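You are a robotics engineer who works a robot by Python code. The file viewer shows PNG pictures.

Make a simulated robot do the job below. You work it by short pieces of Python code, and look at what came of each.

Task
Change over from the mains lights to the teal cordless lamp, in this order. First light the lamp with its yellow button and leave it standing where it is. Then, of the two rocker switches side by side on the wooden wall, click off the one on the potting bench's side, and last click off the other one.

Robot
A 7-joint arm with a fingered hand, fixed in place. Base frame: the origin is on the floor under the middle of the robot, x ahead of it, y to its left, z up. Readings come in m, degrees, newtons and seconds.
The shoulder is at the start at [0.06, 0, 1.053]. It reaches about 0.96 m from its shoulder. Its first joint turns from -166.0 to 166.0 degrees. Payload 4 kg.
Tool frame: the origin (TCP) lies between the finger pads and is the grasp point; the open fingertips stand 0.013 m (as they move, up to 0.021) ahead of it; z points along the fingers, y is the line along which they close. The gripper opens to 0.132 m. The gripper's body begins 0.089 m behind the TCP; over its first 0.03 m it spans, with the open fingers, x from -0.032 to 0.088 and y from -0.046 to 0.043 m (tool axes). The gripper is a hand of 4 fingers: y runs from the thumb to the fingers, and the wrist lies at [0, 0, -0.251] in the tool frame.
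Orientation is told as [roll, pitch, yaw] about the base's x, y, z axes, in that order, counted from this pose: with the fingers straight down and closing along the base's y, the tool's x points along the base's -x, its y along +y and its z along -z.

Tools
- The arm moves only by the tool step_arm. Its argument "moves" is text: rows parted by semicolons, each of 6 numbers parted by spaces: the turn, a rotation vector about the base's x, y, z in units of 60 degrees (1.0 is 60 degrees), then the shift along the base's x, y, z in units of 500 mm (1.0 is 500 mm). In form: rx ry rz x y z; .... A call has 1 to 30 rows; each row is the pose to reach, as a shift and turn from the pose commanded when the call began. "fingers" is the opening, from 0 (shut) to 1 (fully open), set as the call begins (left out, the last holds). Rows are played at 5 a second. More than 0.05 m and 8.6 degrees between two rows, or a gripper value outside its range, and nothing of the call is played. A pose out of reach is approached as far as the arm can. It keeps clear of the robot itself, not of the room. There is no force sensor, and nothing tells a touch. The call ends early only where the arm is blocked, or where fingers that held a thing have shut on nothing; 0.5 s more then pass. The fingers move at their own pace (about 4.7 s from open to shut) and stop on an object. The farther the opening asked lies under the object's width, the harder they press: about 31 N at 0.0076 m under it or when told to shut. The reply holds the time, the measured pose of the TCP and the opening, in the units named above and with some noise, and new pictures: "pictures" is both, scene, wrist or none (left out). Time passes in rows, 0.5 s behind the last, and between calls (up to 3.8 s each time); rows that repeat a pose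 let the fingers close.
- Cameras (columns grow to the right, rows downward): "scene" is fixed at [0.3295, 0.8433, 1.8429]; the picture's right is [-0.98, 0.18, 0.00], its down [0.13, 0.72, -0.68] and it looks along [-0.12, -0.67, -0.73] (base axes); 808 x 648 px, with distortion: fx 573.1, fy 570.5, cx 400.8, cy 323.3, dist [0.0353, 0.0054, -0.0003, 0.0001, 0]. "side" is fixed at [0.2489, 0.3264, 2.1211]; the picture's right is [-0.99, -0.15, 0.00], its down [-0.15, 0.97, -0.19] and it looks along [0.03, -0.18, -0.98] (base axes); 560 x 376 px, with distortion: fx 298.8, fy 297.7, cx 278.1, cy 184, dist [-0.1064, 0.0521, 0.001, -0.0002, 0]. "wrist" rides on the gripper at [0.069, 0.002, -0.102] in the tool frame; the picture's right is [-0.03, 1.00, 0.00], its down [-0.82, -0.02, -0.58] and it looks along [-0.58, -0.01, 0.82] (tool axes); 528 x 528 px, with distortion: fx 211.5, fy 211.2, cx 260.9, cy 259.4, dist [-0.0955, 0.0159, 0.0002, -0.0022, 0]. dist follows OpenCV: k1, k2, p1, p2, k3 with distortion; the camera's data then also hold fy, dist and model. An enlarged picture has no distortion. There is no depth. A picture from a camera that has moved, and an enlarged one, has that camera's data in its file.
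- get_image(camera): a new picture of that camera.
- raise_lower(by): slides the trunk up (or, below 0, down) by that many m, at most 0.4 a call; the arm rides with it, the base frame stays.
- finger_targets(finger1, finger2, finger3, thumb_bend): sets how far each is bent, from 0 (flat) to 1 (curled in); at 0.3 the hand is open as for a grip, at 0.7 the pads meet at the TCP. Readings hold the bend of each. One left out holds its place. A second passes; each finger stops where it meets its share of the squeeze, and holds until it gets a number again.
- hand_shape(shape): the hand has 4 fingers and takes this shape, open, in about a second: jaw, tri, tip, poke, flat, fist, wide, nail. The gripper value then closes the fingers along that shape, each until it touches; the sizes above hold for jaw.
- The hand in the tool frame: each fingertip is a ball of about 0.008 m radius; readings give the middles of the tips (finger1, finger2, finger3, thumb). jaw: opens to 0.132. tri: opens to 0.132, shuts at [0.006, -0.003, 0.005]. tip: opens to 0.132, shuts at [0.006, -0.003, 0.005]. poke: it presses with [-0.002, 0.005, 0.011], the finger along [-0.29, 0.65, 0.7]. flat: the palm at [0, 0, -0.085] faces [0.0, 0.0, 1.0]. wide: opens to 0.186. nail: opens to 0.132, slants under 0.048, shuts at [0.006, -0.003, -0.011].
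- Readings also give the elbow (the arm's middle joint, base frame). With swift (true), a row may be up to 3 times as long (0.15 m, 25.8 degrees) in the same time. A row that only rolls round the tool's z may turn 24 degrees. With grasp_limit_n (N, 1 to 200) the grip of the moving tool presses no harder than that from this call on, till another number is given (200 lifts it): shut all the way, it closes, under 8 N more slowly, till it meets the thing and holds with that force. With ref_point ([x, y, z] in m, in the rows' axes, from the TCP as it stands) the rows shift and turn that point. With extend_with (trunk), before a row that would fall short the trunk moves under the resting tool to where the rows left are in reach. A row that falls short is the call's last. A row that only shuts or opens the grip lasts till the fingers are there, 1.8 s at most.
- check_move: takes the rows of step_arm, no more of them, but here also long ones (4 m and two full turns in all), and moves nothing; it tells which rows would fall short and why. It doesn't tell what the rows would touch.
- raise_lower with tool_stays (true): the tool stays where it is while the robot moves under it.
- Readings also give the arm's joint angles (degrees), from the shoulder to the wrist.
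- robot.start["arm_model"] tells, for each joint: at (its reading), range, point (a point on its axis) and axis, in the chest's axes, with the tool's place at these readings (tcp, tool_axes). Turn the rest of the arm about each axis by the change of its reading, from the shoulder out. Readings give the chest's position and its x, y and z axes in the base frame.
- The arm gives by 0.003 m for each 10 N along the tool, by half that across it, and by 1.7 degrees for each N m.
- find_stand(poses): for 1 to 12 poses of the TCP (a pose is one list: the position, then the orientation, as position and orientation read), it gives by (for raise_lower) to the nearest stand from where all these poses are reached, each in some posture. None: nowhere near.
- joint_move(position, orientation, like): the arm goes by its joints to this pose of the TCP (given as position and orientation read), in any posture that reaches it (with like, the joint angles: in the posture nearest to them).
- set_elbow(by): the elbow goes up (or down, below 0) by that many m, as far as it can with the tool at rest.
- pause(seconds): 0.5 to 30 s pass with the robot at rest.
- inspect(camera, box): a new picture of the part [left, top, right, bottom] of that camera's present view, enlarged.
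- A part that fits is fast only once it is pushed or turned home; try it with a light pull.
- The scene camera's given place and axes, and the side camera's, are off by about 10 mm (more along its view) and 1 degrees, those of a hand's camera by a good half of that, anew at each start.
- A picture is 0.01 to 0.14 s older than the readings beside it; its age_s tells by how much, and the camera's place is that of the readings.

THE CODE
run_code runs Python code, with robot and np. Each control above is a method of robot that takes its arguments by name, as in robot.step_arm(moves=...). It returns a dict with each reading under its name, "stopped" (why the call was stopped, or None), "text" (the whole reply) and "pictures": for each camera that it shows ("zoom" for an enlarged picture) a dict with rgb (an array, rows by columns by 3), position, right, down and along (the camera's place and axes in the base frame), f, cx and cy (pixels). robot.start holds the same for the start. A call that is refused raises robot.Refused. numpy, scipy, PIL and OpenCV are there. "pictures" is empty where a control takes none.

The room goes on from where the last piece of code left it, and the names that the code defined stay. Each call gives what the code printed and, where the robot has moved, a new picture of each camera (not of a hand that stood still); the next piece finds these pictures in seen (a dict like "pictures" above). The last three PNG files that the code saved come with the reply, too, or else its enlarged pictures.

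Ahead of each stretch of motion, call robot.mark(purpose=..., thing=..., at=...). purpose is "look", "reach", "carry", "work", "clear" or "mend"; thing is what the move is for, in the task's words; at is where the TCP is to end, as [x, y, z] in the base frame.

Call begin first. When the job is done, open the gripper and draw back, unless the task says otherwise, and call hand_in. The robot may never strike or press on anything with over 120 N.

Request:
begin()

```text
The code runs in /workdir/runs/start0.
clock: 0.0
position: [0.3511, -0.2188, 1.322]
orientation: [0.0, 0.0, 0.0]
grip_width: 0.1319
shape: jaw
bend: [0.3, 0.3, 0.3, 0.3]
fingertips: [[0.0177, 0.0748, 0.0054], [-0.0183, 0.074, 0.0051], [-0.0178, -0.0743, 0.0056], [0.0186, -0.074, 0.0049]]
joint angles: [32.0, 5.2, -5.9, 63.1, 0.6, 111.7, -127.6]
elbow: [0.1174, -0.0404, 1.4193]
trunk travel left (down, up): [-0.498, 0.092]
chest position: [0.001, -0.0005, 1.0525]
chest axes: [[1.0, 0.0004, -0.0001], [-0.0004, 1.0, 0.0], [0.0001, 0.0, 1.0]]
at 0 s; pictures: scene, wrist, side
```

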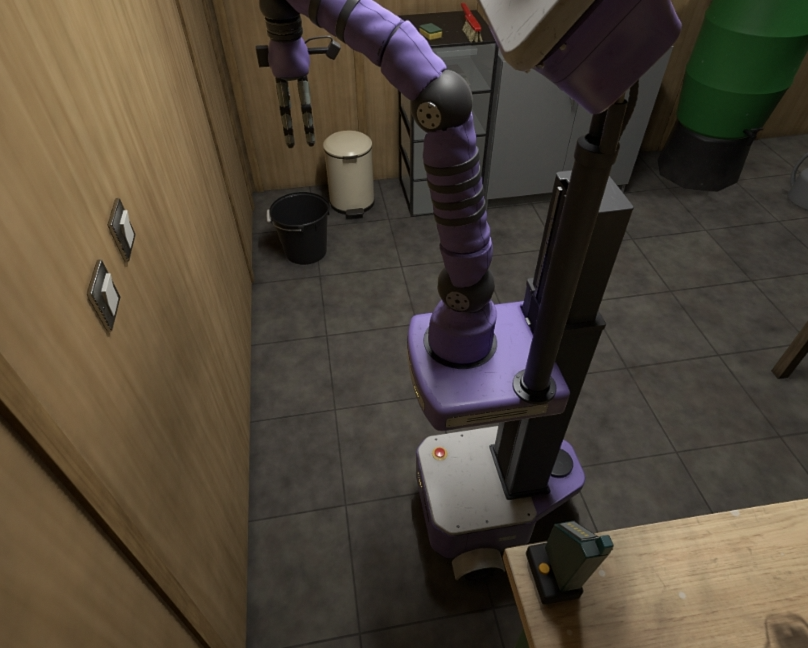

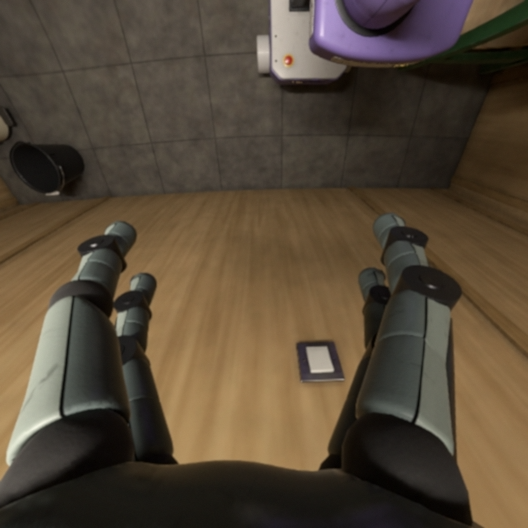

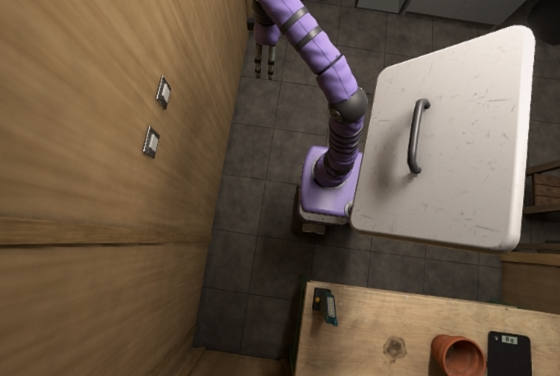

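```python
import json
from PIL import Image
s=robot.start
print(s.keys())
print(s['arm_model'])
for k,v in s['pictures'].items():
    print(k,{a:b for a,b in v.items() if a!='rgb'})
Z={}
Z['lamp_scene']=robot.inspect(camera='scene',box=[500,495,635,630])['pictures']['zoom']
Z['lamp_side']=robot.inspect(camera='side',box=[290,270,360,340])['pictures']['zoom']
Z['sw_scene']=robot.inspect(camera='scene',box=[40,185,200,345])['pictures']['zoom']
for k,v in Z.items():
    print(k,v['rgb'].shape,{a:b for a,b in v.items() if a!='rgb'})
    Image.fromarray(v['rgb']).save(k+'.png')
```

```text
dict_keys(['stopped', 'text', 'clock', 'position', 'orientation', 'grip_width', 'shape', 'bend', 'fingertips', 'joint angles', 'elbow', 'trunk travel left (down, up)', 'chest position', 'chest axes', 'pictures', 'arm_model'])
{'at': [31.97, 5.21, -5.86, 63.13, 0.57, 111.68, -127.59], 'range': [[-164.0, 164.0], [-84.0, 118.0], [-147.0, 147.0], [2.0, 147.0], [-164.0, 164.0], [-115.0, 115.0], [-172.0, 172.0]], 'point': [[0.0599, 0.0, -0.1654], [0.0599, 0.0, 0.0002], [0.0684, -0.0053, 0.1106], [0.1178, -0.0407, 0.3649], [0.1849, -0.0919, 0.4388], [0.3503, -0.2193, 0.5219], [0.3503, -0.2193, 0.4519]], 'axis': [[0.0001, 0.0, -1.0], [0.5295, 0.8483, 0.0001], [0.0769, -0.0481, 0.9959], [0.613, 0.79, -0.0092], [0.7362, -0.567, 0.3696], [0.6101, 0.7923, 0.0001], [0.0002, 0.0, -1.0]], 'slides': [False, False, False, False, False, False, False], 'tcp': [0.3503, -0.2193, 0.2705], 'tool_axes': [[-1.0, 0.0001, -0.0002], [0.0001, 1.0, 0.0], [0.0002, 0.0, -1.0]]}
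scene {'position': array([0.3295, 0.8433, 1.8429]), 'right': array([-0.9843,  0.1765,  0.    ]), 'down': array([ 0.1294,  0.7219, -0.6797]), 'along': array([-0.12  , -0.6691, -0.7334]), 'f': 573.1, 'cx': 400.8, 'cy': 323.3, 'fy': 570.5, 'dist': array([ 0.0353,  0.0054, -0.0003,  0.0001,  0.    ]), 'model': 'radial', 'age_s': 0.082}
wrist {'position': array([ 0.2832, -0.2161,  1.4255]), 'right': array([ 2.500e-02,  9.997e-01, -8.000e-04]), 'down': array([ 0.816 , -0.02  ,  0.5778]), 'along': array([ 0.5776, -0.0151, -0.8162]), 'f': 211.5, 'cx': 260.9, 'cy': 259.4, 'fy': 211.2, 'dist': array([-0.0955,  0.0159,  0.0002, -0.0022,  0.    ]), 'model': 'radial', 'age_s': 0.031}
side {'position': array([0.2489, 0.3264, 2.1211]), 'right': array([-0.9883, -0.1526,  0.    ]), 'down': array([-0.1499,  0.9709, -0.1869]), 'along': array([ 0.0285, -0.1848, -0.9824]), 'f': 298.8, 'cx': 278.1, 'cy': 184.0, 'fy': 297.7, 'dist': array([-0.1064,  0.0521,  0.001 , -0.0002,  0.    ]), 'model': 'radial', 'age_s': 0.112}
lamp_scene (648, 808, 3) {'position': array([0.3295, 0.8433, 1.8429]), 'right': array([-0.9843,  0.1765,  0.    ]), 'down': array([ 0.1294,  0.7219, -0.6797]), 'along': array([-0.12  , -0.6691, -0.7334]), 'f': 2774.9, 'cx': -395.4, 'cy': -827.8, 'age_s': 0.082}
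lamp_side (375, 560, 3) {'position': array([0.2489, 0.3264, 2.1211]), 'right': array([-0.9883, -0.1526,  0.    ]), 'down': array([-0.1499,  0.9709, -0.1869]), 'along': array([ 0.0285, -0.1848, -0.9824]), 'f': 1505.2, 'cx': 36.6, 'cy': -438.6, 'age_s': 0.112}
sw_scene (648, 808, 3) {'position': array([0.3295, 0.8433, 1.8429]), 'right': array([-0.9843,  0.1765,  0.    ]), 'down': array([ 0.1294,  0.7219, -0.6797]), 'along': array([-0.12  , -0.6691, -0.7334]), 'f': 2323.1, 'cx': 1529.4, 'cy': 559.4, 'age_s': 0.082}
at 0 s; pictures: lamp_scene.png, lamp_side.png, sw_scene.png
```

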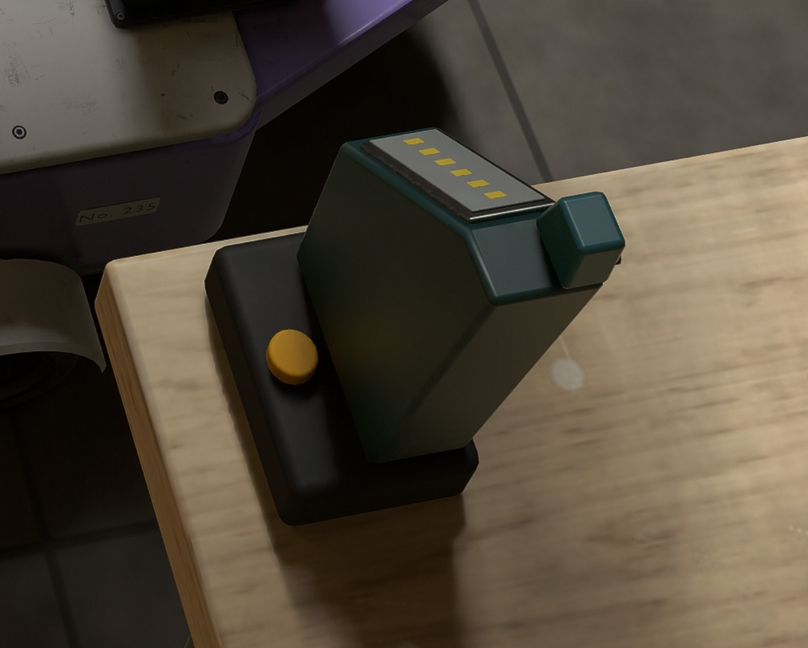

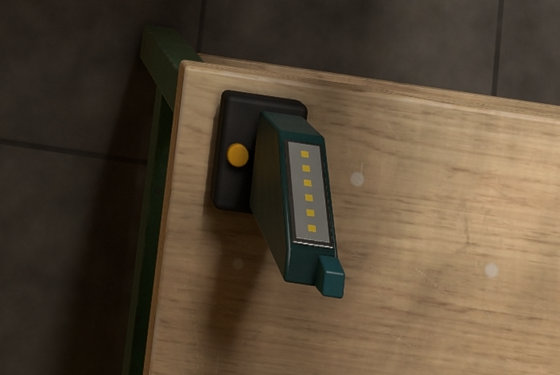

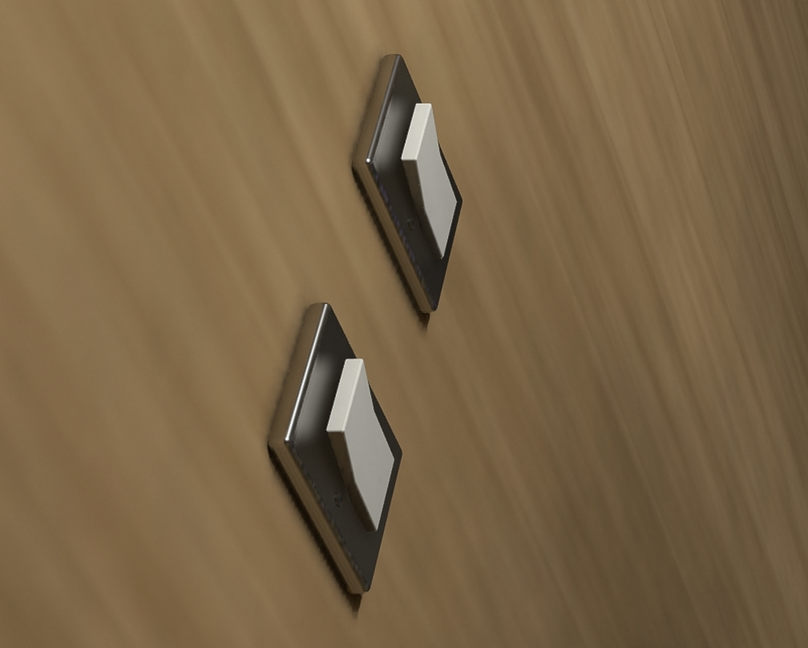

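```python
Z['sw_side']=robot.inspect(camera='side',box=[115,68,205,165])['pictures']['zoom']
Z['sw_wrist']=robot.inspect(camera='wrist',box=[275,315,365,405])['pictures']['zoom']
Z['hand_scene']=robot.inspect(camera='scene',box=[235,20,365,160])['pictures']['zoom']
for k in ['sw_side','sw_wrist','hand_scene']:
    v=Z[k]
    print(k,v['rgb'].shape,{a:b for a,b in v.items() if a!='rgb'})
    Image.fromarray(v['rgb']).save(k+'.png')
```

```text
sw_side (375, 560, 3) {'position': array([0.2489, 0.3264, 2.1211]), 'right': array([-0.9883, -0.1526,  0.    ]), 'down': array([-0.1499,  0.9709, -0.1869]), 'along': array([ 0.0285, -0.1848, -0.9824]), 'f': 1097.5, 'cx': 727.1, 'cy': 446.0, 'age_s': 0.112}
sw_wrist (528, 528, 3) {'position': array([ 0.2832, -0.2161,  1.4255]), 'right': array([ 2.500e-02,  9.997e-01, -8.000e-04]), 'down': array([ 0.816 , -0.02  ,  0.5778]), 'along': array([ 0.5776, -0.0151, -0.8162]), 'f': 1108.2, 'cx': -67.7, 'cy': -294.0, 'age_s': 0.031}
hand_scene (648, 808, 3) {'position': array([0.3295, 0.8433, 1.8429]), 'right': array([-0.9843,  0.1765,  0.    ]), 'down': array([ 0.1294,  0.7219, -0.6797]), 'along': array([-0.12  , -0.6691, -0.7334]), 'f': 2683.1, 'cx': 872.7, 'cy': 1411.0, 'age_s': 0.082}
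at 0 s; pictures: sw_side.png, sw_wrist.png, hand_scene.png
```

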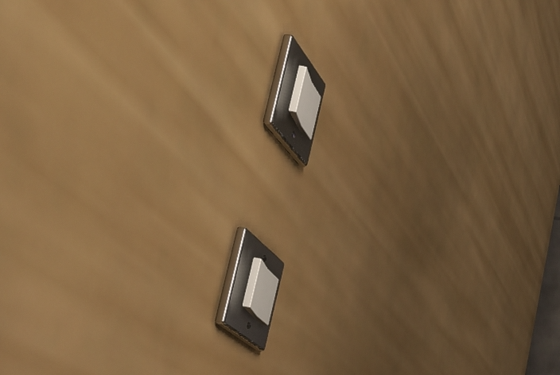

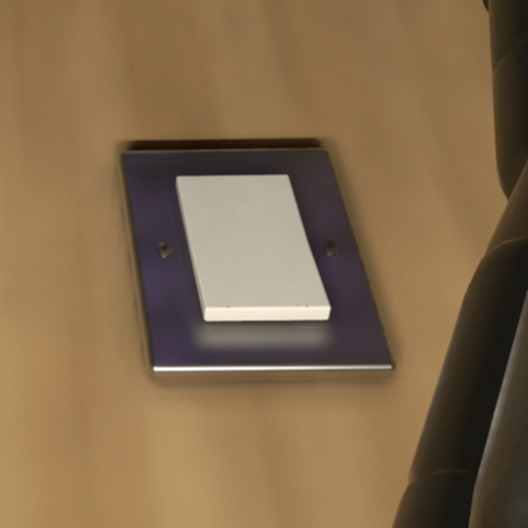

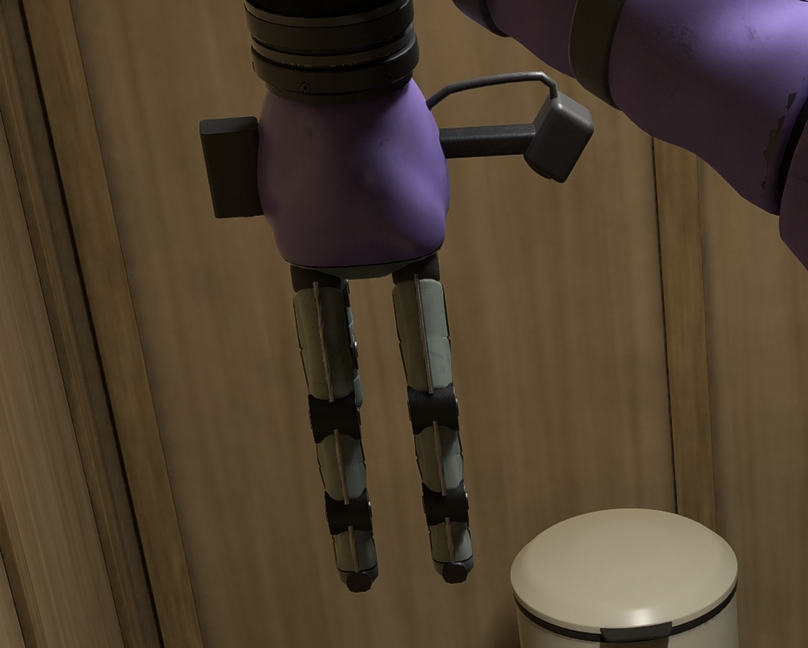

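```python
import cv2
from scipy.spatial.transform import Rotation as Rot
def ray(v,u,w):
    if 'dist' in v:
        K=np.array([[v['f'],0,v['cx']],[0,v['fy'],v['cy']],[0,0,1]])
        x,y=cv2.undistortPointsIter(np.array([[[u,w]]],float),K,np.array(v['dist']),None,None,(3,100,1e-9))[0,0]
    else:
        x=(u-v['cx'])/v['f'];y=(w-v['cy'])/v['f']
    d=v['right']*x+v['down']*y+v['along']
    return np.array(v['position']),d/np.linalg.norm(d)
def proj(v,P):
    q=np.array(P)-v['position'];c=np.array([q@v['right'],q@v['down'],q@v['along']])
    if 'dist' in v:
        K=np.array([[v['f'],0,v['cx']],[0,v['fy'],v['cy']],[0,0,1]])
        return cv2.projectPoints(c[None],np.zeros(3),np.zeros(3),K,np.array(v['dist']))[0][0,0]
    return np.array([v['cx']+v['f']*c[0]/c[2],v['cy']+v['f']*c[1]/c[2]])
def tri(*rs):
    A=np.zeros((3,3));b=np.zeros(3)
    for o,d in rs:
        M=np.eye(3)-np.outer(d,d);A+=M;b+=M@o
    P=np.linalg.solve(A,b)
    return P,[round(float(np.linalg.norm(np.cross(P-o,d))),4) for o,d in rs]
np.set_printoptions(precision=4,suppress=True,linewidth=160)
obs={
'A_tf':dict(sw_scene=(398,55),sw_side=(291,35),sw_wrist=(153,368)),
'A_tn':dict(sw_scene=(369,161),sw_side=(271,124),sw_wrist=(394,367)),
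'A_bn':dict(sw_scene=(433,311),sw_side=(305,166),sw_wrist=(327,150)),
'A_bf':dict(sw_scene=(462,201),sw_side=(325,85),sw_wrist=(121,153)),
'Ar_tf':dict(sw_scene=(430,104),sw_side=(307,67),sw_wrist=(203,307)),
'Ar_tn':dict(sw_scene=(416,158),sw_side=(297,111),sw_wrist=(330,306)),
'Ar_bn':dict(sw_scene=(443,258),sw_side=(310,140),sw_wrist=(288,175)),
'Ar_bf':dict(sw_scene=(457,203),sw_side=(321,97),sw_wrist=(177,176)),
'B_tf':dict(sw_scene=(327,304),sw_side=(245,228)),
'B_tn':dict(sw_scene=(287,441),sw_side=(222,323)),
'B_bn':dict(sw_scene=(367,591),sw_side=(263,350)),
'B_bf':dict(sw_scene=(402,452),sw_side=(284,263)),
'Br_tf':dict(sw_scene=(362,359),sw_side=(261,259)),
'Br_tn':dict(sw_scene=(344,431),sw_side=(250,307)),
'Br_bn':dict(sw_scene=(377,530),sw_side=(268,325)),
'Br_bf':dict(sw_scene=(394,459),sw_side=(279,280)),
'btn':dict(lamp_scene=(293,353),lamp_side=(238,155)),
'led1':dict(lamp_scene=(413,141),lamp_side=(304.5,154)),
'led6':dict(lamp_scene=(495,194),lamp_side=(312,228.5)),
'corner':dict(lamp_scene=(108,262),lamp_side=(184,62)),
'base1':dict(lamp_scene=(218,249),lamp_side=(223,91)),
}
for k,o in obs.items():
    print(k,*tri(*[ray(Z[c],*p) for c,p in o.items()]))
    if len(o)==3: print('    2:',*tri(*[ray(Z[c],*p) for c,p in list(o.items())[:2]]))
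print(proj(Z['hand_scene'],np.array([0.3511-0.0177,-0.2188+0.0748,1.322-0.0054])),proj(Z['hand_scene'],np.array([0.3511+0.0183,-0.2188+0.074,1.322-0.0054])))
```

```text
A_tf [ 0.702  -0.1449  1.2285] [0.0236, 0.0125, 0.0119]
    2: [ 0.709  -0.1596  1.2056] [0.0167, 0.0167]
A_tn [ 0.7007 -0.0596  1.2299] [0.0222, 0.0112, 0.0118]
    2: [ 0.7061 -0.0703  1.2098] [0.0156, 0.0156]
A_bn [ 0.7033 -0.0587  1.1437] [0.0227, 0.0122, 0.011]
    2: [ 0.7089 -0.0711  1.1212] [0.0163, 0.0163]
A_bf [ 0.7028 -0.1443  1.1426] [0.0243, 0.0125, 0.0124]
    2: [ 0.7082 -0.1579  1.1196] [0.0173, 0.0173]
Ar_tf [ 0.69   -0.1252  1.2129] [0.0231, 0.0116, 0.0123]
    2: [ 0.696  -0.1388  1.1903] [0.016, 0.016]
Ar_tn [ 0.6888 -0.0806  1.2145] [0.0223, 0.0115, 0.0114]
    2: [ 0.6951 -0.0942  1.1919] [0.0155, 0.0155]
Ar_bn [ 0.6973 -0.0795  1.158 ] [0.0233, 0.0124, 0.0114]
    2: [ 0.7027 -0.092   1.1358] [0.0167, 0.0167]
Ar_bf [ 0.6975 -0.1242  1.1567] [0.0241, 0.0123, 0.0123]
    2: [ 0.7035 -0.1388  1.1325] [0.0169, 0.0169]
B_tf [0.707  0.0285 1.2099] [0.0147, 0.0147]
B_tn [0.7053 0.1163 1.2138] [0.0138, 0.0138]
B_bn [0.7067 0.1158 1.1257] [0.0141, 0.0141]
B_bf [0.7068 0.0289 1.1235] [0.0151, 0.0151]
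Br_tf [0.6942 0.0499 1.1958] [0.0142, 0.0142]
Br_tn [0.6937 0.0945 1.1963] [0.0138, 0.0138]
Br_bn [0.7009 0.0948 1.14  ] [0.0141, 0.0141]
Br_bf [0.7011 0.0504 1.1389] [0.0144, 0.0144]
btn [0.0467 0.5395 0.8739] [0.0102, 0.0102]
led1 [0.0158 0.5144 0.9752] [0.0094, 0.0094]
led6 [0.0156 0.5533 1.0254] [0.0086, 0.0086]
corner [0.0908 0.4823 0.8293] [0.0124, 0.0124]
base1 [0.06   0.4961 0.8624] [0.0132, 0.0132]
[415.9155 501.7742] [322.6802 508.9775]
at 0 s; pictures: none, as the robot has not moved
```

```python
Z['hand_side']=robot.inspect(camera='side',box=[235,25,300,88])['pictures']['zoom']
Z['base_wrist']=robot.inspect(camera='wrist',box=[240,0,370,130])['pictures']['zoom']
Z['base_scene']=robot.inspect(camera='scene',box=[380,280,620,590])['pictures']['zoom']
for k in ['hand_side','base_wrist','base_scene']:
    v=Z[k]
    Image.fromarray(v['rgb']).save(k+'.png')
```

```text
at 0 s; pictures: hand_side.png, base_wrist.png, base_scene.png
```

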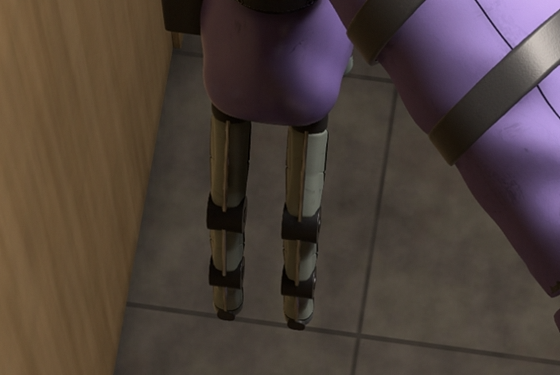

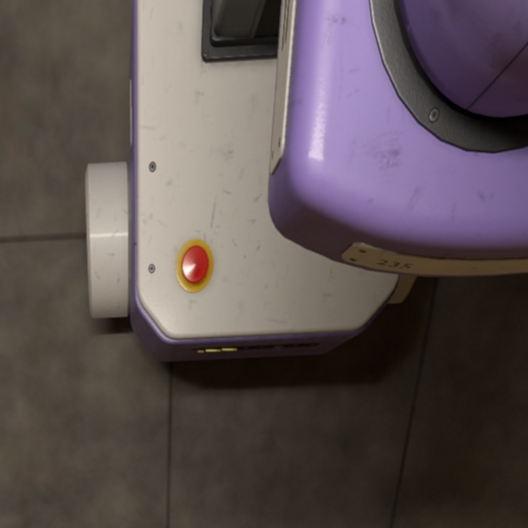

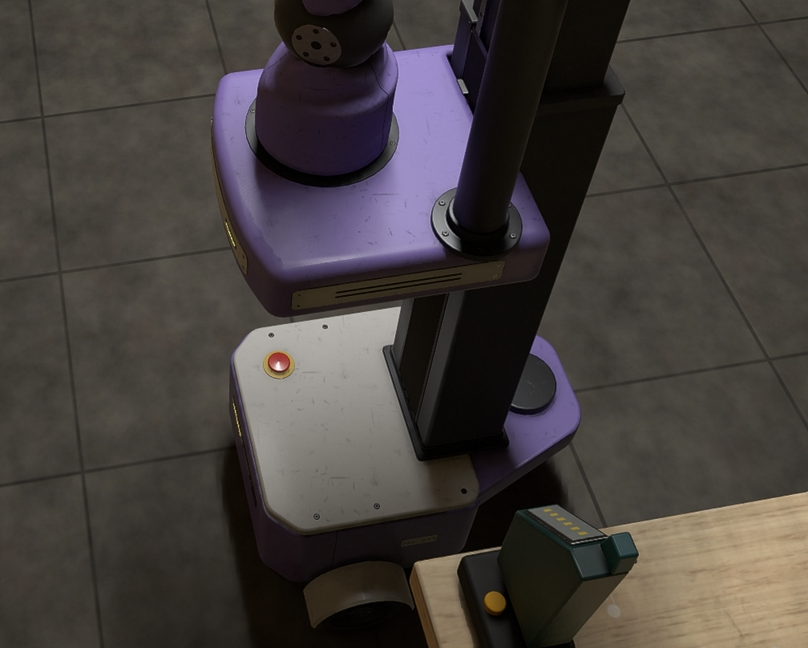

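```python
Z['fl_side']=robot.inspect(camera='side',box=[185,60,330,360])['pictures']['zoom']
Z['fl_wrist']=robot.inspect(camera='wrist',box=[0,0,528,528])['pictures']['zoom']
Z['fl_scene']=robot.inspect(camera='scene',box=[230,180,520,648])['pictures']['zoom']
def enh(im,g=0.6,sc=1):
    a=(255*(im/255.)**g).astype(np.uint8)
    return cv2.resize(a,None,fx=sc,fy=sc,interpolation=cv2.INTER_CUBIC)
for k,sc in [('fl_side',3),('fl_wrist',2),('fl_scene',2)]:
    v=Z[k];print(k,{a:b for a,b in v.items() if a in('f','cx','cy')})
    Image.fromarray(enh(np.clip(v['rgb']*1.8,0,255),1,sc)).save(k+'.png')
```

```text
fl_side {'f': 360.2, 'cx': 305.8, 'cy': 154.2}
fl_wrist {'f': 183.6, 'cx': 257.2, 'cy': 259.3}
fl_scene {'f': 796.4, 'cx': 439.5, 'cy': 199.4}
at 0 s; pictures: fl_side.png, fl_wrist.png, fl_scene.png
```

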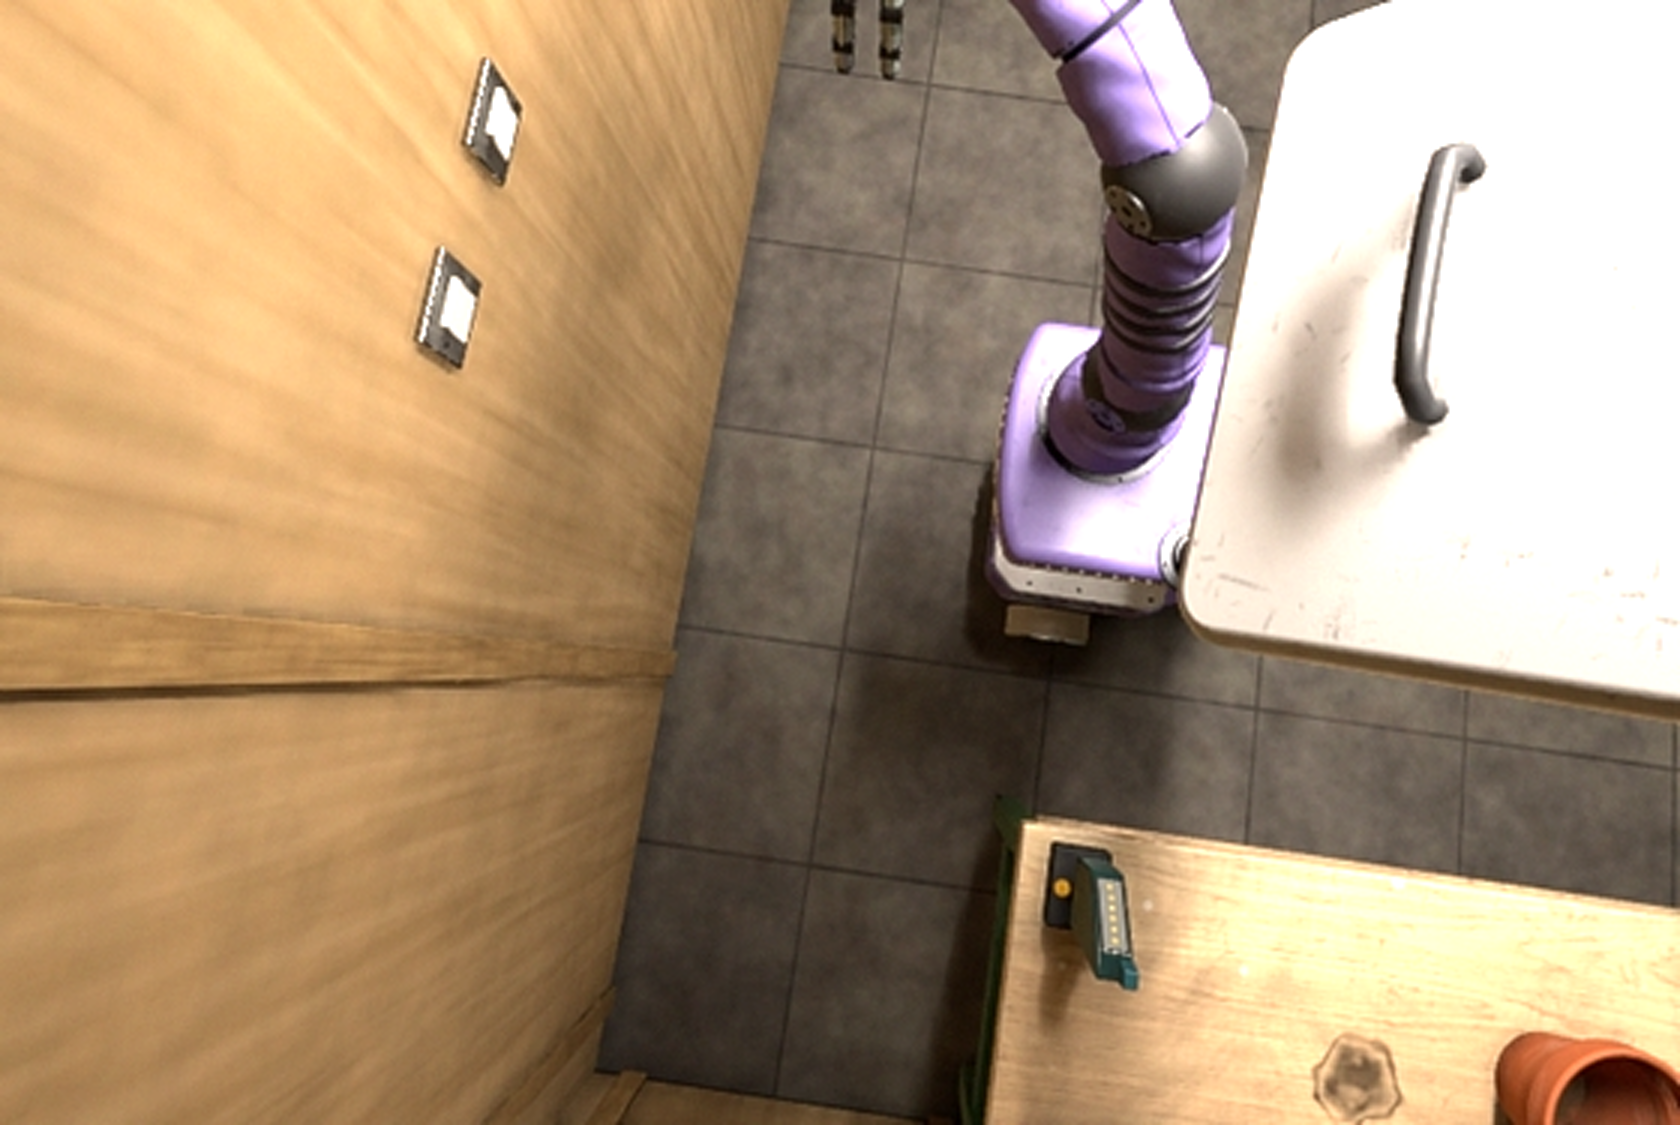

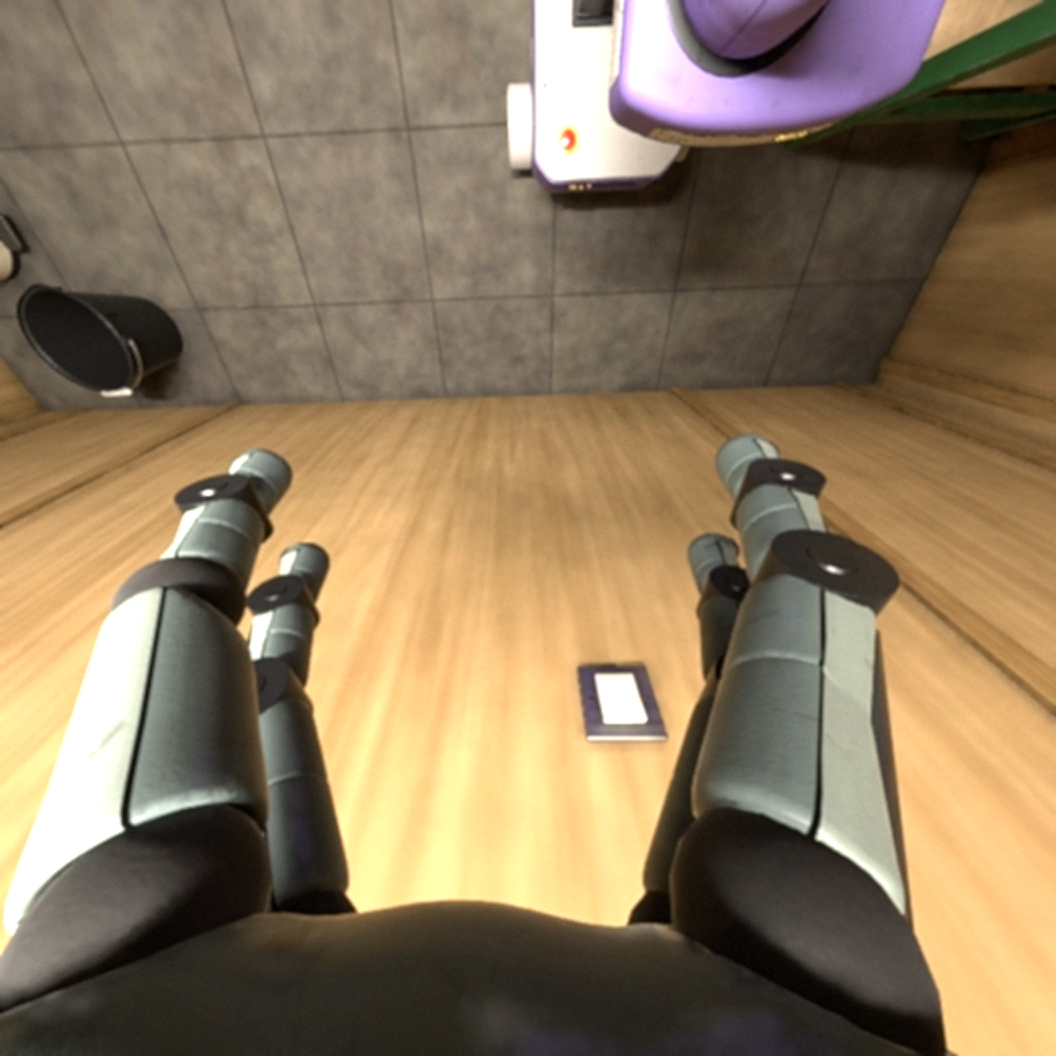

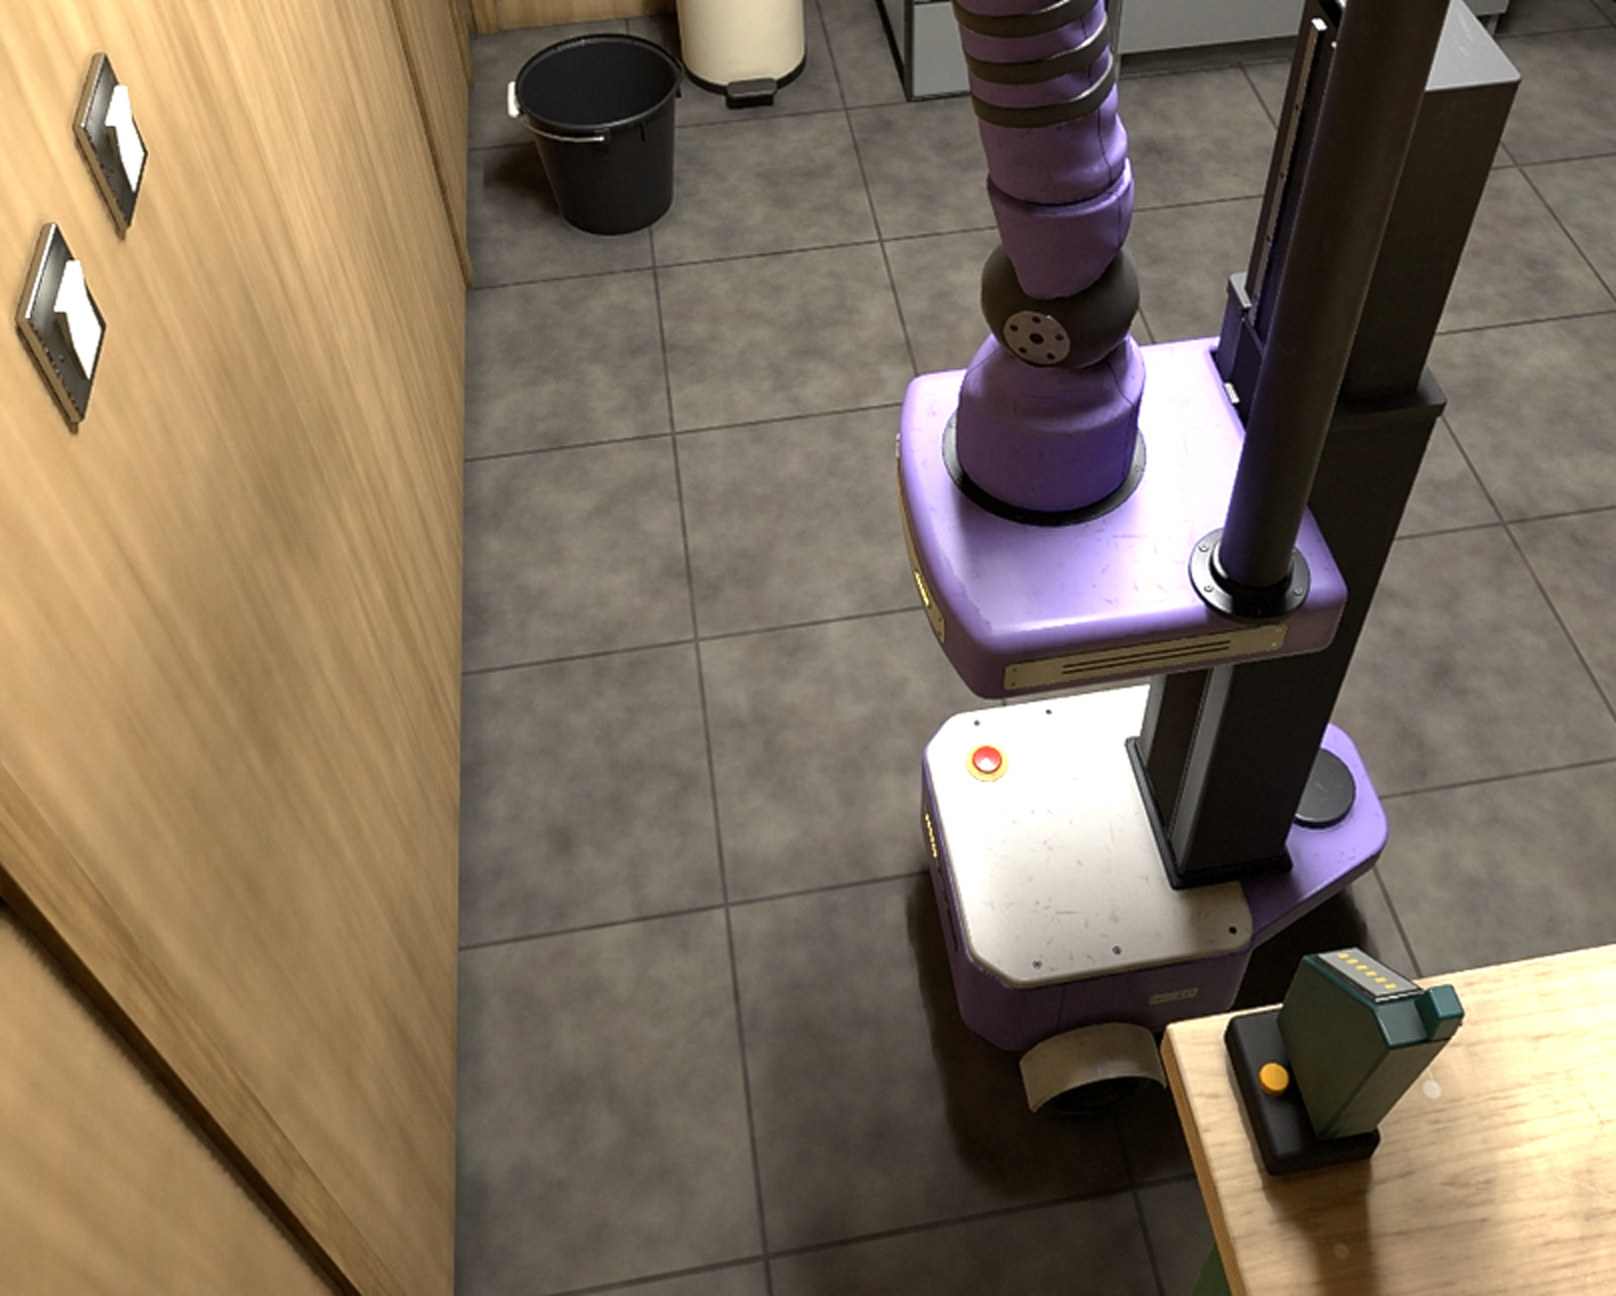

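```python
from scipy.optimize import least_squares
fl={'fl_scene':(2,[(654,267),(673,433),(696,640),(727,906),(766,1254),(848,110),(881,240),(1134,1188),(1504,522),(1519,166)]),
'fl_side':(3,[(929,86),(903,260),(875,447),(843,649),(810,865),(1093,285),(1050,680),(1257,709),(1465,739)]),
'fl_wrist':(2,[(198,308),(315,304),(433,300),(553,295),(675,290),(800,285),(122,142),(264,135),(408,128)])}
FL=[]
for k,(sc,ps) in fl.items():
    for p in ps:
        p=(np.array(p)+0.5)/sc-0.5
        o,d=ray(Z[k],*p);P=o-d*o[2]/d[2];print(k,P);FL.append((k,p,P))
R0=np.diag([-1.,1,-1]);p0=np.array(s['position'])
for t in s['fingertips']:
    P=p0+R0@t
    print(proj(Z['fl_wrist'],P)*2+.5,proj(Z['hand_side'],P),proj(Z['hand_scene'],P))
```

```text
fl_scene [ 0.3529 -1.2095  0.    ]
fl_scene [ 0.355  -0.8244  0.    ]
fl_scene [ 0.358  -0.4358  0.    ]
fl_scene [ 0.3594 -0.0423  0.    ]
fl_scene [0.3624 0.3494 0.    ]
fl_scene [-0.0453 -1.585   0.    ]
fl_scene [-0.0413 -1.2093  0.    ]
fl_scene [-0.0377  0.3551  0.    ]
fl_scene [-0.8337 -0.4333  0.    ]
fl_scene [-1.2235 -1.2035  0.    ]
fl_side [ 0.4135 -0.8892  0.    ]
fl_side [ 0.4075 -0.4922  0.    ]
fl_side [ 0.4016 -0.0928  0.    ]
fl_side [0.3989 0.3106 0.    ]
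fl_side [0.394  0.7119 0.    ]
fl_side [ 0.0117 -0.4982  0.    ]
fl_side [-0.0046  0.3078  0.    ]
fl_side [-0.4035  0.3013  0.    ]
fl_side [-0.8005  0.2964  0.    ]
fl_wrist [ 0.3912 -1.2922  0.    ]
fl_wrist [ 0.3894 -0.8924  0.    ]
fl_wrist [ 0.3878 -0.4938  0.    ]
fl_wrist [ 0.3834 -0.0931  0.    ]
fl_wrist [0.3793 0.3086 0.    ]
fl_wrist [0.3756 0.7146 0.    ]
fl_wrist [-0.0074 -1.293   0.    ]
fl_wrist [-0.011 -0.896  0.   ]
fl_wrist [-0.0144 -0.4998  0.    ]
[745.7398 445.5247] [318.5427 314.5897] [415.9155 501.7742]
[711.4516 535.5793] [251.3446 303.3845] [322.5641 508.262 ]
[318.4427 541.265 ] [296.5855  58.0261] [310.227  336.1202]
[280.6151 454.2136] [362.6522  66.6754] [396.0717 327.9085]
at 0 s; pictures: none, as the robot has not moved
```

```python
def corr(v,c):
    w=dict(v);R=Rot.from_rotvec(c[:3]).as_matrix()
    for a in('right','down','along'): w[a]=R@v[a]
    w['position']=v['position']+c[3:]
    return w
camof=lambda k:k.split('_')[-1]
obs2=dict(obs)
obs2.update({'estop':dict(base_scene=(279,362),base_wrist=(195,264)),
'scr1':dict(base_scene=(271,335),base_wrist=(152,268.5)),
'scr2':dict(base_scene=(325,327),base_wrist=(152.5,167)),
'scr3':dict(base_scene=(317,517),fl_side=((1029.5+.5)/3-.5,(583+.5)/3-.5)),
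'scr4':dict(base_scene=(377,506),fl_side=((1079+.5)/3-.5,(590+.5)/3-.5)),
'scr5':dict(base_scene=(464,491),fl_side=((1151+.5)/3-.5,(600+.5)/3-.5)),
'spot':dict(lamp_scene=(568,375),lamp_side=(357.5,179)),
})
del obs2['corner'],obs2['base1']
names=list(obs2)
P0=np.array([tri(*[ray(Z[c],*p) for c,p in obs2[k].items()])[0] for k in names])
tips=[p0+R0@t for t in s['fingertips']]
known=[('hand_scene',(452,563),tips[0],4),('hand_scene',(358,571),tips[1],4),('hand_side',(298,312),tips[0],4),('hand_side',(228,303),tips[1],4)]
known+=[('fl_wrist',(np.array(p)+.5)/2-.5,tips[i],4) for i,p in enumerate([(745,462),(712,557),(305,566),(264,477)])]
ci={'scene':0,'side':1,'wrist':2}
def res(x):
    C=x[:18].reshape(3,6);g=x[18:22];P=x[22:].reshape(-1,3);r=[]
    for i,(sr,sp) in enumerate([(0.012,0.008),(0.012,0.008),(0.007,0.004)]):
        r+=list(C[i,:3]/sr)+list(C[i,3:]/sp)
    V={k:corr(v,C[ci[camof(k)]]) for k,v in Z0.items()}
    for k,p,Q in FL:
        i=round((Q[0]+0.02)/0.4);j=round((Q[1]+0.07)/0.4)
        G=np.array([g[0]+g[2]*(i*np.cos(g[3])-j*np.sin(g[3])),g[1]+g[2]*(i*np.sin(g[3])+j*np.cos(g[3])),0])
        r+=list((proj(V[k],G)-p)/0.6)
    for n,Q in zip(names,P):
        for k,p in obs2[n].items(): r+=list((proj(V[k],Q)-p)/(0.5 if k.startswith('fl') else 1.5))
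    for k,p,Q,sg in known: r+=list((proj(V[k],Q)-p)/sg)
    return np.array(r)
Z0=dict(Z)
sol=least_squares(res,np.r_[np.zeros(18),0,-0.08,0.4,0,P0.ravel()],loss='soft_l1')
x=sol.x;C=x[:18].reshape(3,6);print(np.degrees(C[:,:3]),C[:,3:],x[18:22],np.sqrt((sol.fun**2).mean()))
cov=np.linalg.inv(sol.jac.T@sol.jac);sd=np.sqrt(np.diag(cov))[22:].reshape(-1,3)
PT=dict(zip(names,x[22:].reshape(-1,3)))
for n,e in zip(names,sd): print(n,PT[n],e)
print(sol.fun[-16:])
```

```text
[[-1.1614 -0.2789  0.6786]
 [-0.1237  0.7341 -0.4393]
 [-0.3214  0.1764 -0.1617]] [[-0.0034 -0.0089 -0.0031]
 [ 0.0035 -0.0028 -0.0078]
 [-0.0036  0.0035 -0.0059]] [-0.0244 -0.0992  0.4004  0.0051] 0.46102682179045906
A_tf [ 0.6946 -0.1481  1.2351] [0.002  0.0021 0.0015]
A_tn [ 0.6931 -0.0648  1.2358] [0.002  0.0023 0.0014]
A_bn [ 0.6943 -0.0641  1.1518] [0.002  0.0023 0.0016]
A_bf [ 0.6937 -0.1481  1.152 ] [0.002  0.0022 0.0016]
Ar_tf [ 0.6825 -0.129   1.2201] [0.0019 0.0021 0.0015]
Ar_tn [ 0.6812 -0.085   1.221 ] [0.002  0.0022 0.0015]
Ar_bn [ 0.6884 -0.0844  1.1661] [0.002  0.0022 0.0015]
Ar_bf [ 0.6887 -0.1281  1.1655] [0.002  0.0022 0.0016]
B_tf [0.6939 0.0311 1.2341] [0.0024 0.003  0.0023]
B_tn [0.6927 0.1156 1.2355] [0.0026 0.003  0.0024]
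B_bn [0.6933 0.1149 1.151 ] [0.0026 0.0031 0.0027]
B_bf [0.6929 0.0313 1.1512] [0.0024 0.0031 0.0026]
Br_tf [0.6815 0.0518 1.2203] [0.0024 0.0029 0.0024]
Br_tn [0.6812 0.0946 1.2197] [0.0025 0.0029 0.0024]
Br_bn [0.6877 0.0947 1.1654] [0.0025 0.003  0.0026]
Br_bf [0.6878 0.0522 1.1657] [0.0024 0.003  0.0026]
btn [0.0539 0.524  0.9175] [0.004  0.0041 0.0044]
led1 [0.0242 0.5007 1.0132] [0.0039 0.004  0.0041]
led6 [0.0239 0.5387 1.06  ] [0.0041 0.0041 0.004 ]
estop [ 0.0603 -0.0939  0.2537] [0.003  0.0037 0.0054]
scr1 [ 0.0613 -0.1468  0.2463] [0.003  0.0037 0.0057]
scr2 [-0.0242 -0.1477  0.2445] [0.0032 0.0039 0.0056]
scr3 [0.0588 0.1474 0.2452] [0.0038 0.0053 0.0108]
scr4 [-0.0264  0.147   0.2473] [0.004  0.0055 0.0108]
scr5 [-0.1517  0.1458  0.2463] [0.0045 0.0057 0.011 ]
spot [-0.0457  0.5343  0.8811] [0.0043 0.0044 0.0048]
[-0.0126  0.2506  0.2027 -0.0961 -0.1832  0.1545  0.324  -0.4259 -0.2051  0.4567 -0.3696 -0.263   0.4159 -0.7829  0.4661 -0.3429]
at 0 s; pictures: none, as the robot has not moved
```

```python
robot.mark(purpose='reach',thing="lamp's yellow button",at=[0.06,0.52,0.93])
r=robot.hand_shape(shape='poke');print(r['text'])
a=robot.inspect(camera='scene',box=[235,20,365,160])['pictures']['zoom']
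b=robot.inspect(camera='side',box=[235,15,300,88])['pictures']['zoom']
```

```text
clock: 1.6
position: [0.3511, -0.2188, 1.3221]
orientation: [0.0, 0.0, 0.0]
grip_width: 0.0
shape: poke
bend: [0.79, 0.81, 0.8, 0.32]
fingertips: [[0.018, 0.0115, -0.0306], [-0.0185, 0.009, -0.0306], [-0.0184, -0.0098, -0.0312], [0.0006, -0.0009, 0.0045]]
joint angles: [32.0, 5.2, -5.9, 63.1, 0.6, 111.7, -127.6]
elbow: [0.1174, -0.0404, 1.4193]
trunk travel left (down, up): [-0.498, 0.092]
chest position: [0.001, -0.0005, 1.0525]
chest axes: [[1.0, 0.0004, -0.0001], [-0.0004, 1.0, 0.0], [0.0001, 0.0, 1.0]]
at 2 s; pictures: scene, wrist, side, 015_zoom.png, 016_zoom.png
```

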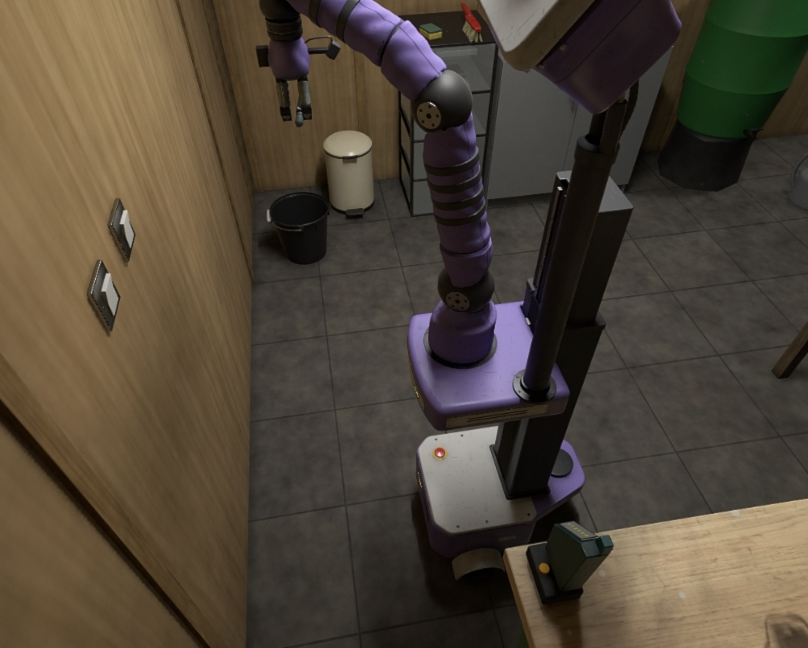

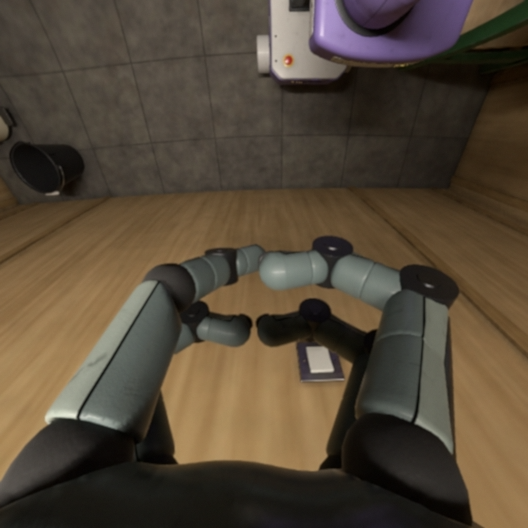

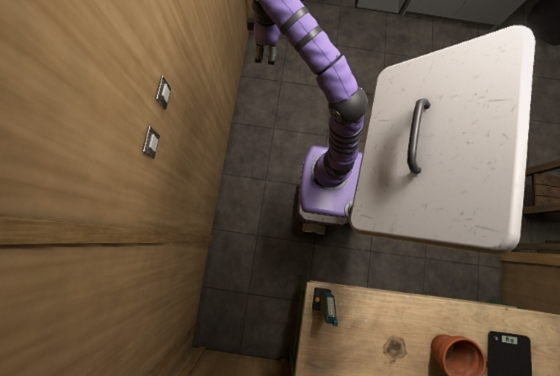

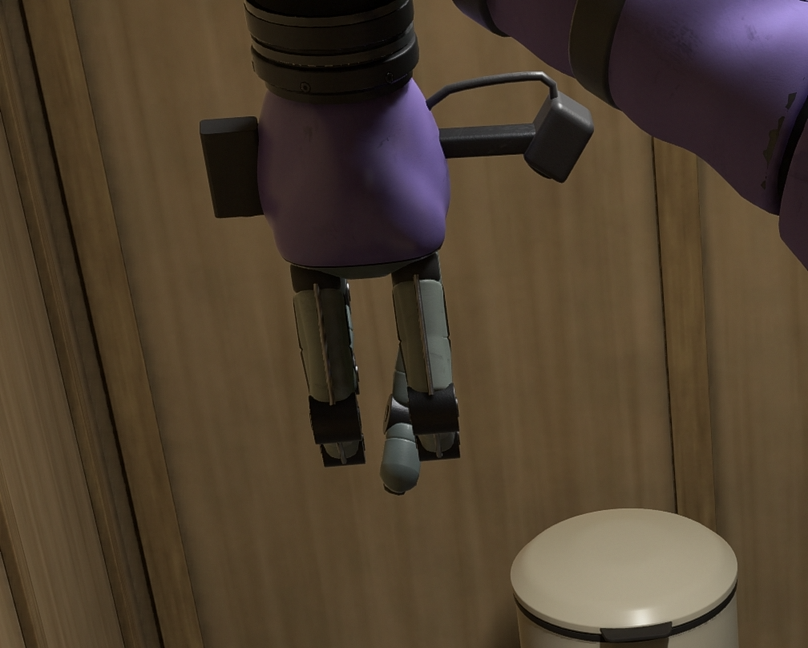

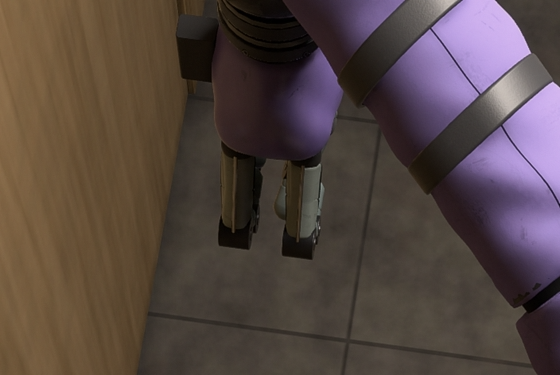

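```python
V={k:corr(v,C[ci[camof(k)]]) for k,v in Z0.items()}
def T(a,b): return tri(ray(V['lamp_scene'],*a),ray(V['lamp_side'],*b))
print('body top +x +y',T((494,303),(287,281)))
print('body top +x -y',T((343,145),(279,134)))
print('body bottom +x -y',T((299,258),(260,113)))
print('hook',T((582,250),(325,295)))
def onz(k,p,z):
    o,d=ray(V[k],*p);return o+d*(z-o[2])/d[2]
for p in [(218,249),(287,492),(476,452),(368,462),(299,258),(268,350),(318,355),(293,329)]: print(p,onz('lamp_scene',p,0.911))
for p in [(223,91),(215,207),(305,101),(250,205),(227,155),(249,155)]: print(p,onz('lamp_side',p,0.911))
print('bench',onz('lamp_scene',(108,262),0.881),onz('lamp_side',(184,62),0.881),onz('lamp_side',(150,370),0.881))
am=s['arm_model']
def fk(q,chest=np.array([0.001,-0.0005,1.0525])):
    R=np.eye(3);t=np.zeros(3);pts=[]
    for qi,a0,p,ax in zip(q,am['at'],am['point'],am['axis']):
        p=np.array(p);ax=np.array(ax);ax/=np.linalg.norm(ax)
        pts.append(R@p+t+chest)
        Ri=Rot.from_rotvec(ax*np.radians(qi-a0)).as_matrix()
        t=R@(p-Ri@p)+t;R=R@Ri
    return R@np.array(am['tcp'])+t+chest,R@np.array(am['tool_axes']).T,np.array(pts)
lo,hi=np.array(am['range']).T
def ik(p,R,q0):
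    def f(q):
        a,B,_=fk(q)
        return np.r_[(a-p)*1000,Rot.from_matrix(B@R.T).as_rotvec()*300,(q-q0)*0.02]
    return least_squares(f,np.clip(q0,lo+.01,hi-.01),bounds=(lo,hi)).x
Rx=lambda a:Rot.from_euler('x',a,degrees=True).as_matrix()
Ry=lambda a:Rot.from_euler('y',a,degrees=True).as_matrix()
Rz=lambda a:Rot.from_euler('z',a,degrees=True).as_matrix()
q0=np.array(r['joint angles'])
for yaw,tilt in [(0,45),(0,50),(-90,45),(180,35),(90,45),(-135,45)]:
    R=Ry(tilt)@Rz(yaw)@R0
    q=ik(PT['btn'],R,np.array([-60,50,0,80,0,50,0.]));print(yaw,tilt,q.round(0),R@np.array([-.29,.65,.7]),np.linalg.norm(fk(q)[0]-PT['btn']))
```

```text
body top +x +y (array([0.0385, 0.571 , 1.0679]), [0.0005, 0.0005])
body top +x -y (array([0.0406, 0.4923, 0.9984]), [0.0002, 0.0002])
body bottom +x -y (array([0.04  , 0.4924, 0.9123]), [0.0001, 0.0001])
hook (array([0.0188, 0.5699, 1.0928]), [0.0005, 0.0005])
(218, 249) [0.0653 0.4844 0.911 ]
(287, 492) [0.0684 0.5632 0.911 ]
(476, 452) [0.0046 0.5616 0.911 ]
(368, 462) [0.0398 0.5588 0.911 ]
(299, 258) [0.0395 0.492  0.911 ]
(268, 350) [0.0597 0.5195 0.911 ]
(318, 355) [0.0441 0.5238 0.911 ]
(293, 329) [0.0494 0.5143 0.911 ]
(223, 91) [0.0697 0.4808 0.911 ]
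(215, 207) [0.0655 0.5643 0.911 ]
(305, 101) [0.0068 0.479  0.911 ]
(250, 205) [0.0395 0.5592 0.911 ]
(227, 155) [0.0611 0.5262 0.911 ]
(249, 155) [0.0445 0.5239 0.911 ]
bench [0.096  0.4711 0.881 ] [0.0981 0.4675 0.881 ] [0.0953 0.6926 0.881 ]
0 45 [-51.  49.  33.  89.  22.  61. -27.] [-0.2899  0.65   -0.7   ] 2.5868109649840993e-06
0 50 [-48.  51.  35.  88.  24.  63. -29.] [-0.3498  0.65   -0.6721] 2.517848388874666e-06
-90 45 [-65.  45.  11.  89.  38.  68.  52.] [-0.0354 -0.29   -0.9546] 2.8732849019397435e-06
180 35 [-82.  41.  -9.  91.  43.  68. 140.] [-0.6391 -0.65   -0.4071] 8.065414869407127e-06
90 45 [-36.  61.  61.  89.  -7.  59. -94.] [-0.9546  0.29   -0.0354] 4.3752031906907985e-06
-135 45 [-70.  44.   3.  89.  43.  70.  94.] [-0.315  -0.6647 -0.675 ] 5.351024921588038e-06
at 2 s; pictures: none, as the robot has not moved
```

```python
w=robot.inspect(camera='wrist',box=[130,170,470,400])['pictures']['zoom']
Image.fromarray(enh(w['rgb'],0.8,2)).save('w.png')
ww=corr(seen['wrist'],C[2])
def toolx(p,xx):
    o,d=ray(ww,*p);o=R0.T@(o-p0);d=R0.T@d
    return o+d*(xx-o[0])/d[0]
print(toolx((430,283),0.029),toolx((333,247),0.029),toolx((315,307),-0.008),toolx((195,311),-0.008),toolx((222,251),0.018))
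print(toolx((277,270),0.018),toolx((270,330),-0.018))
```

```text
[ 0.029   0.0571 -0.0515] [ 0.029   0.032  -0.0298] [-0.008   0.0304 -0.0264] [-0.008  -0.0291 -0.0279] [ 0.018  -0.0142 -0.0139]
[ 0.018   0.0109 -0.0292] [-0.018   0.0079 -0.0321]
at 2 s; pictures: w.png
```

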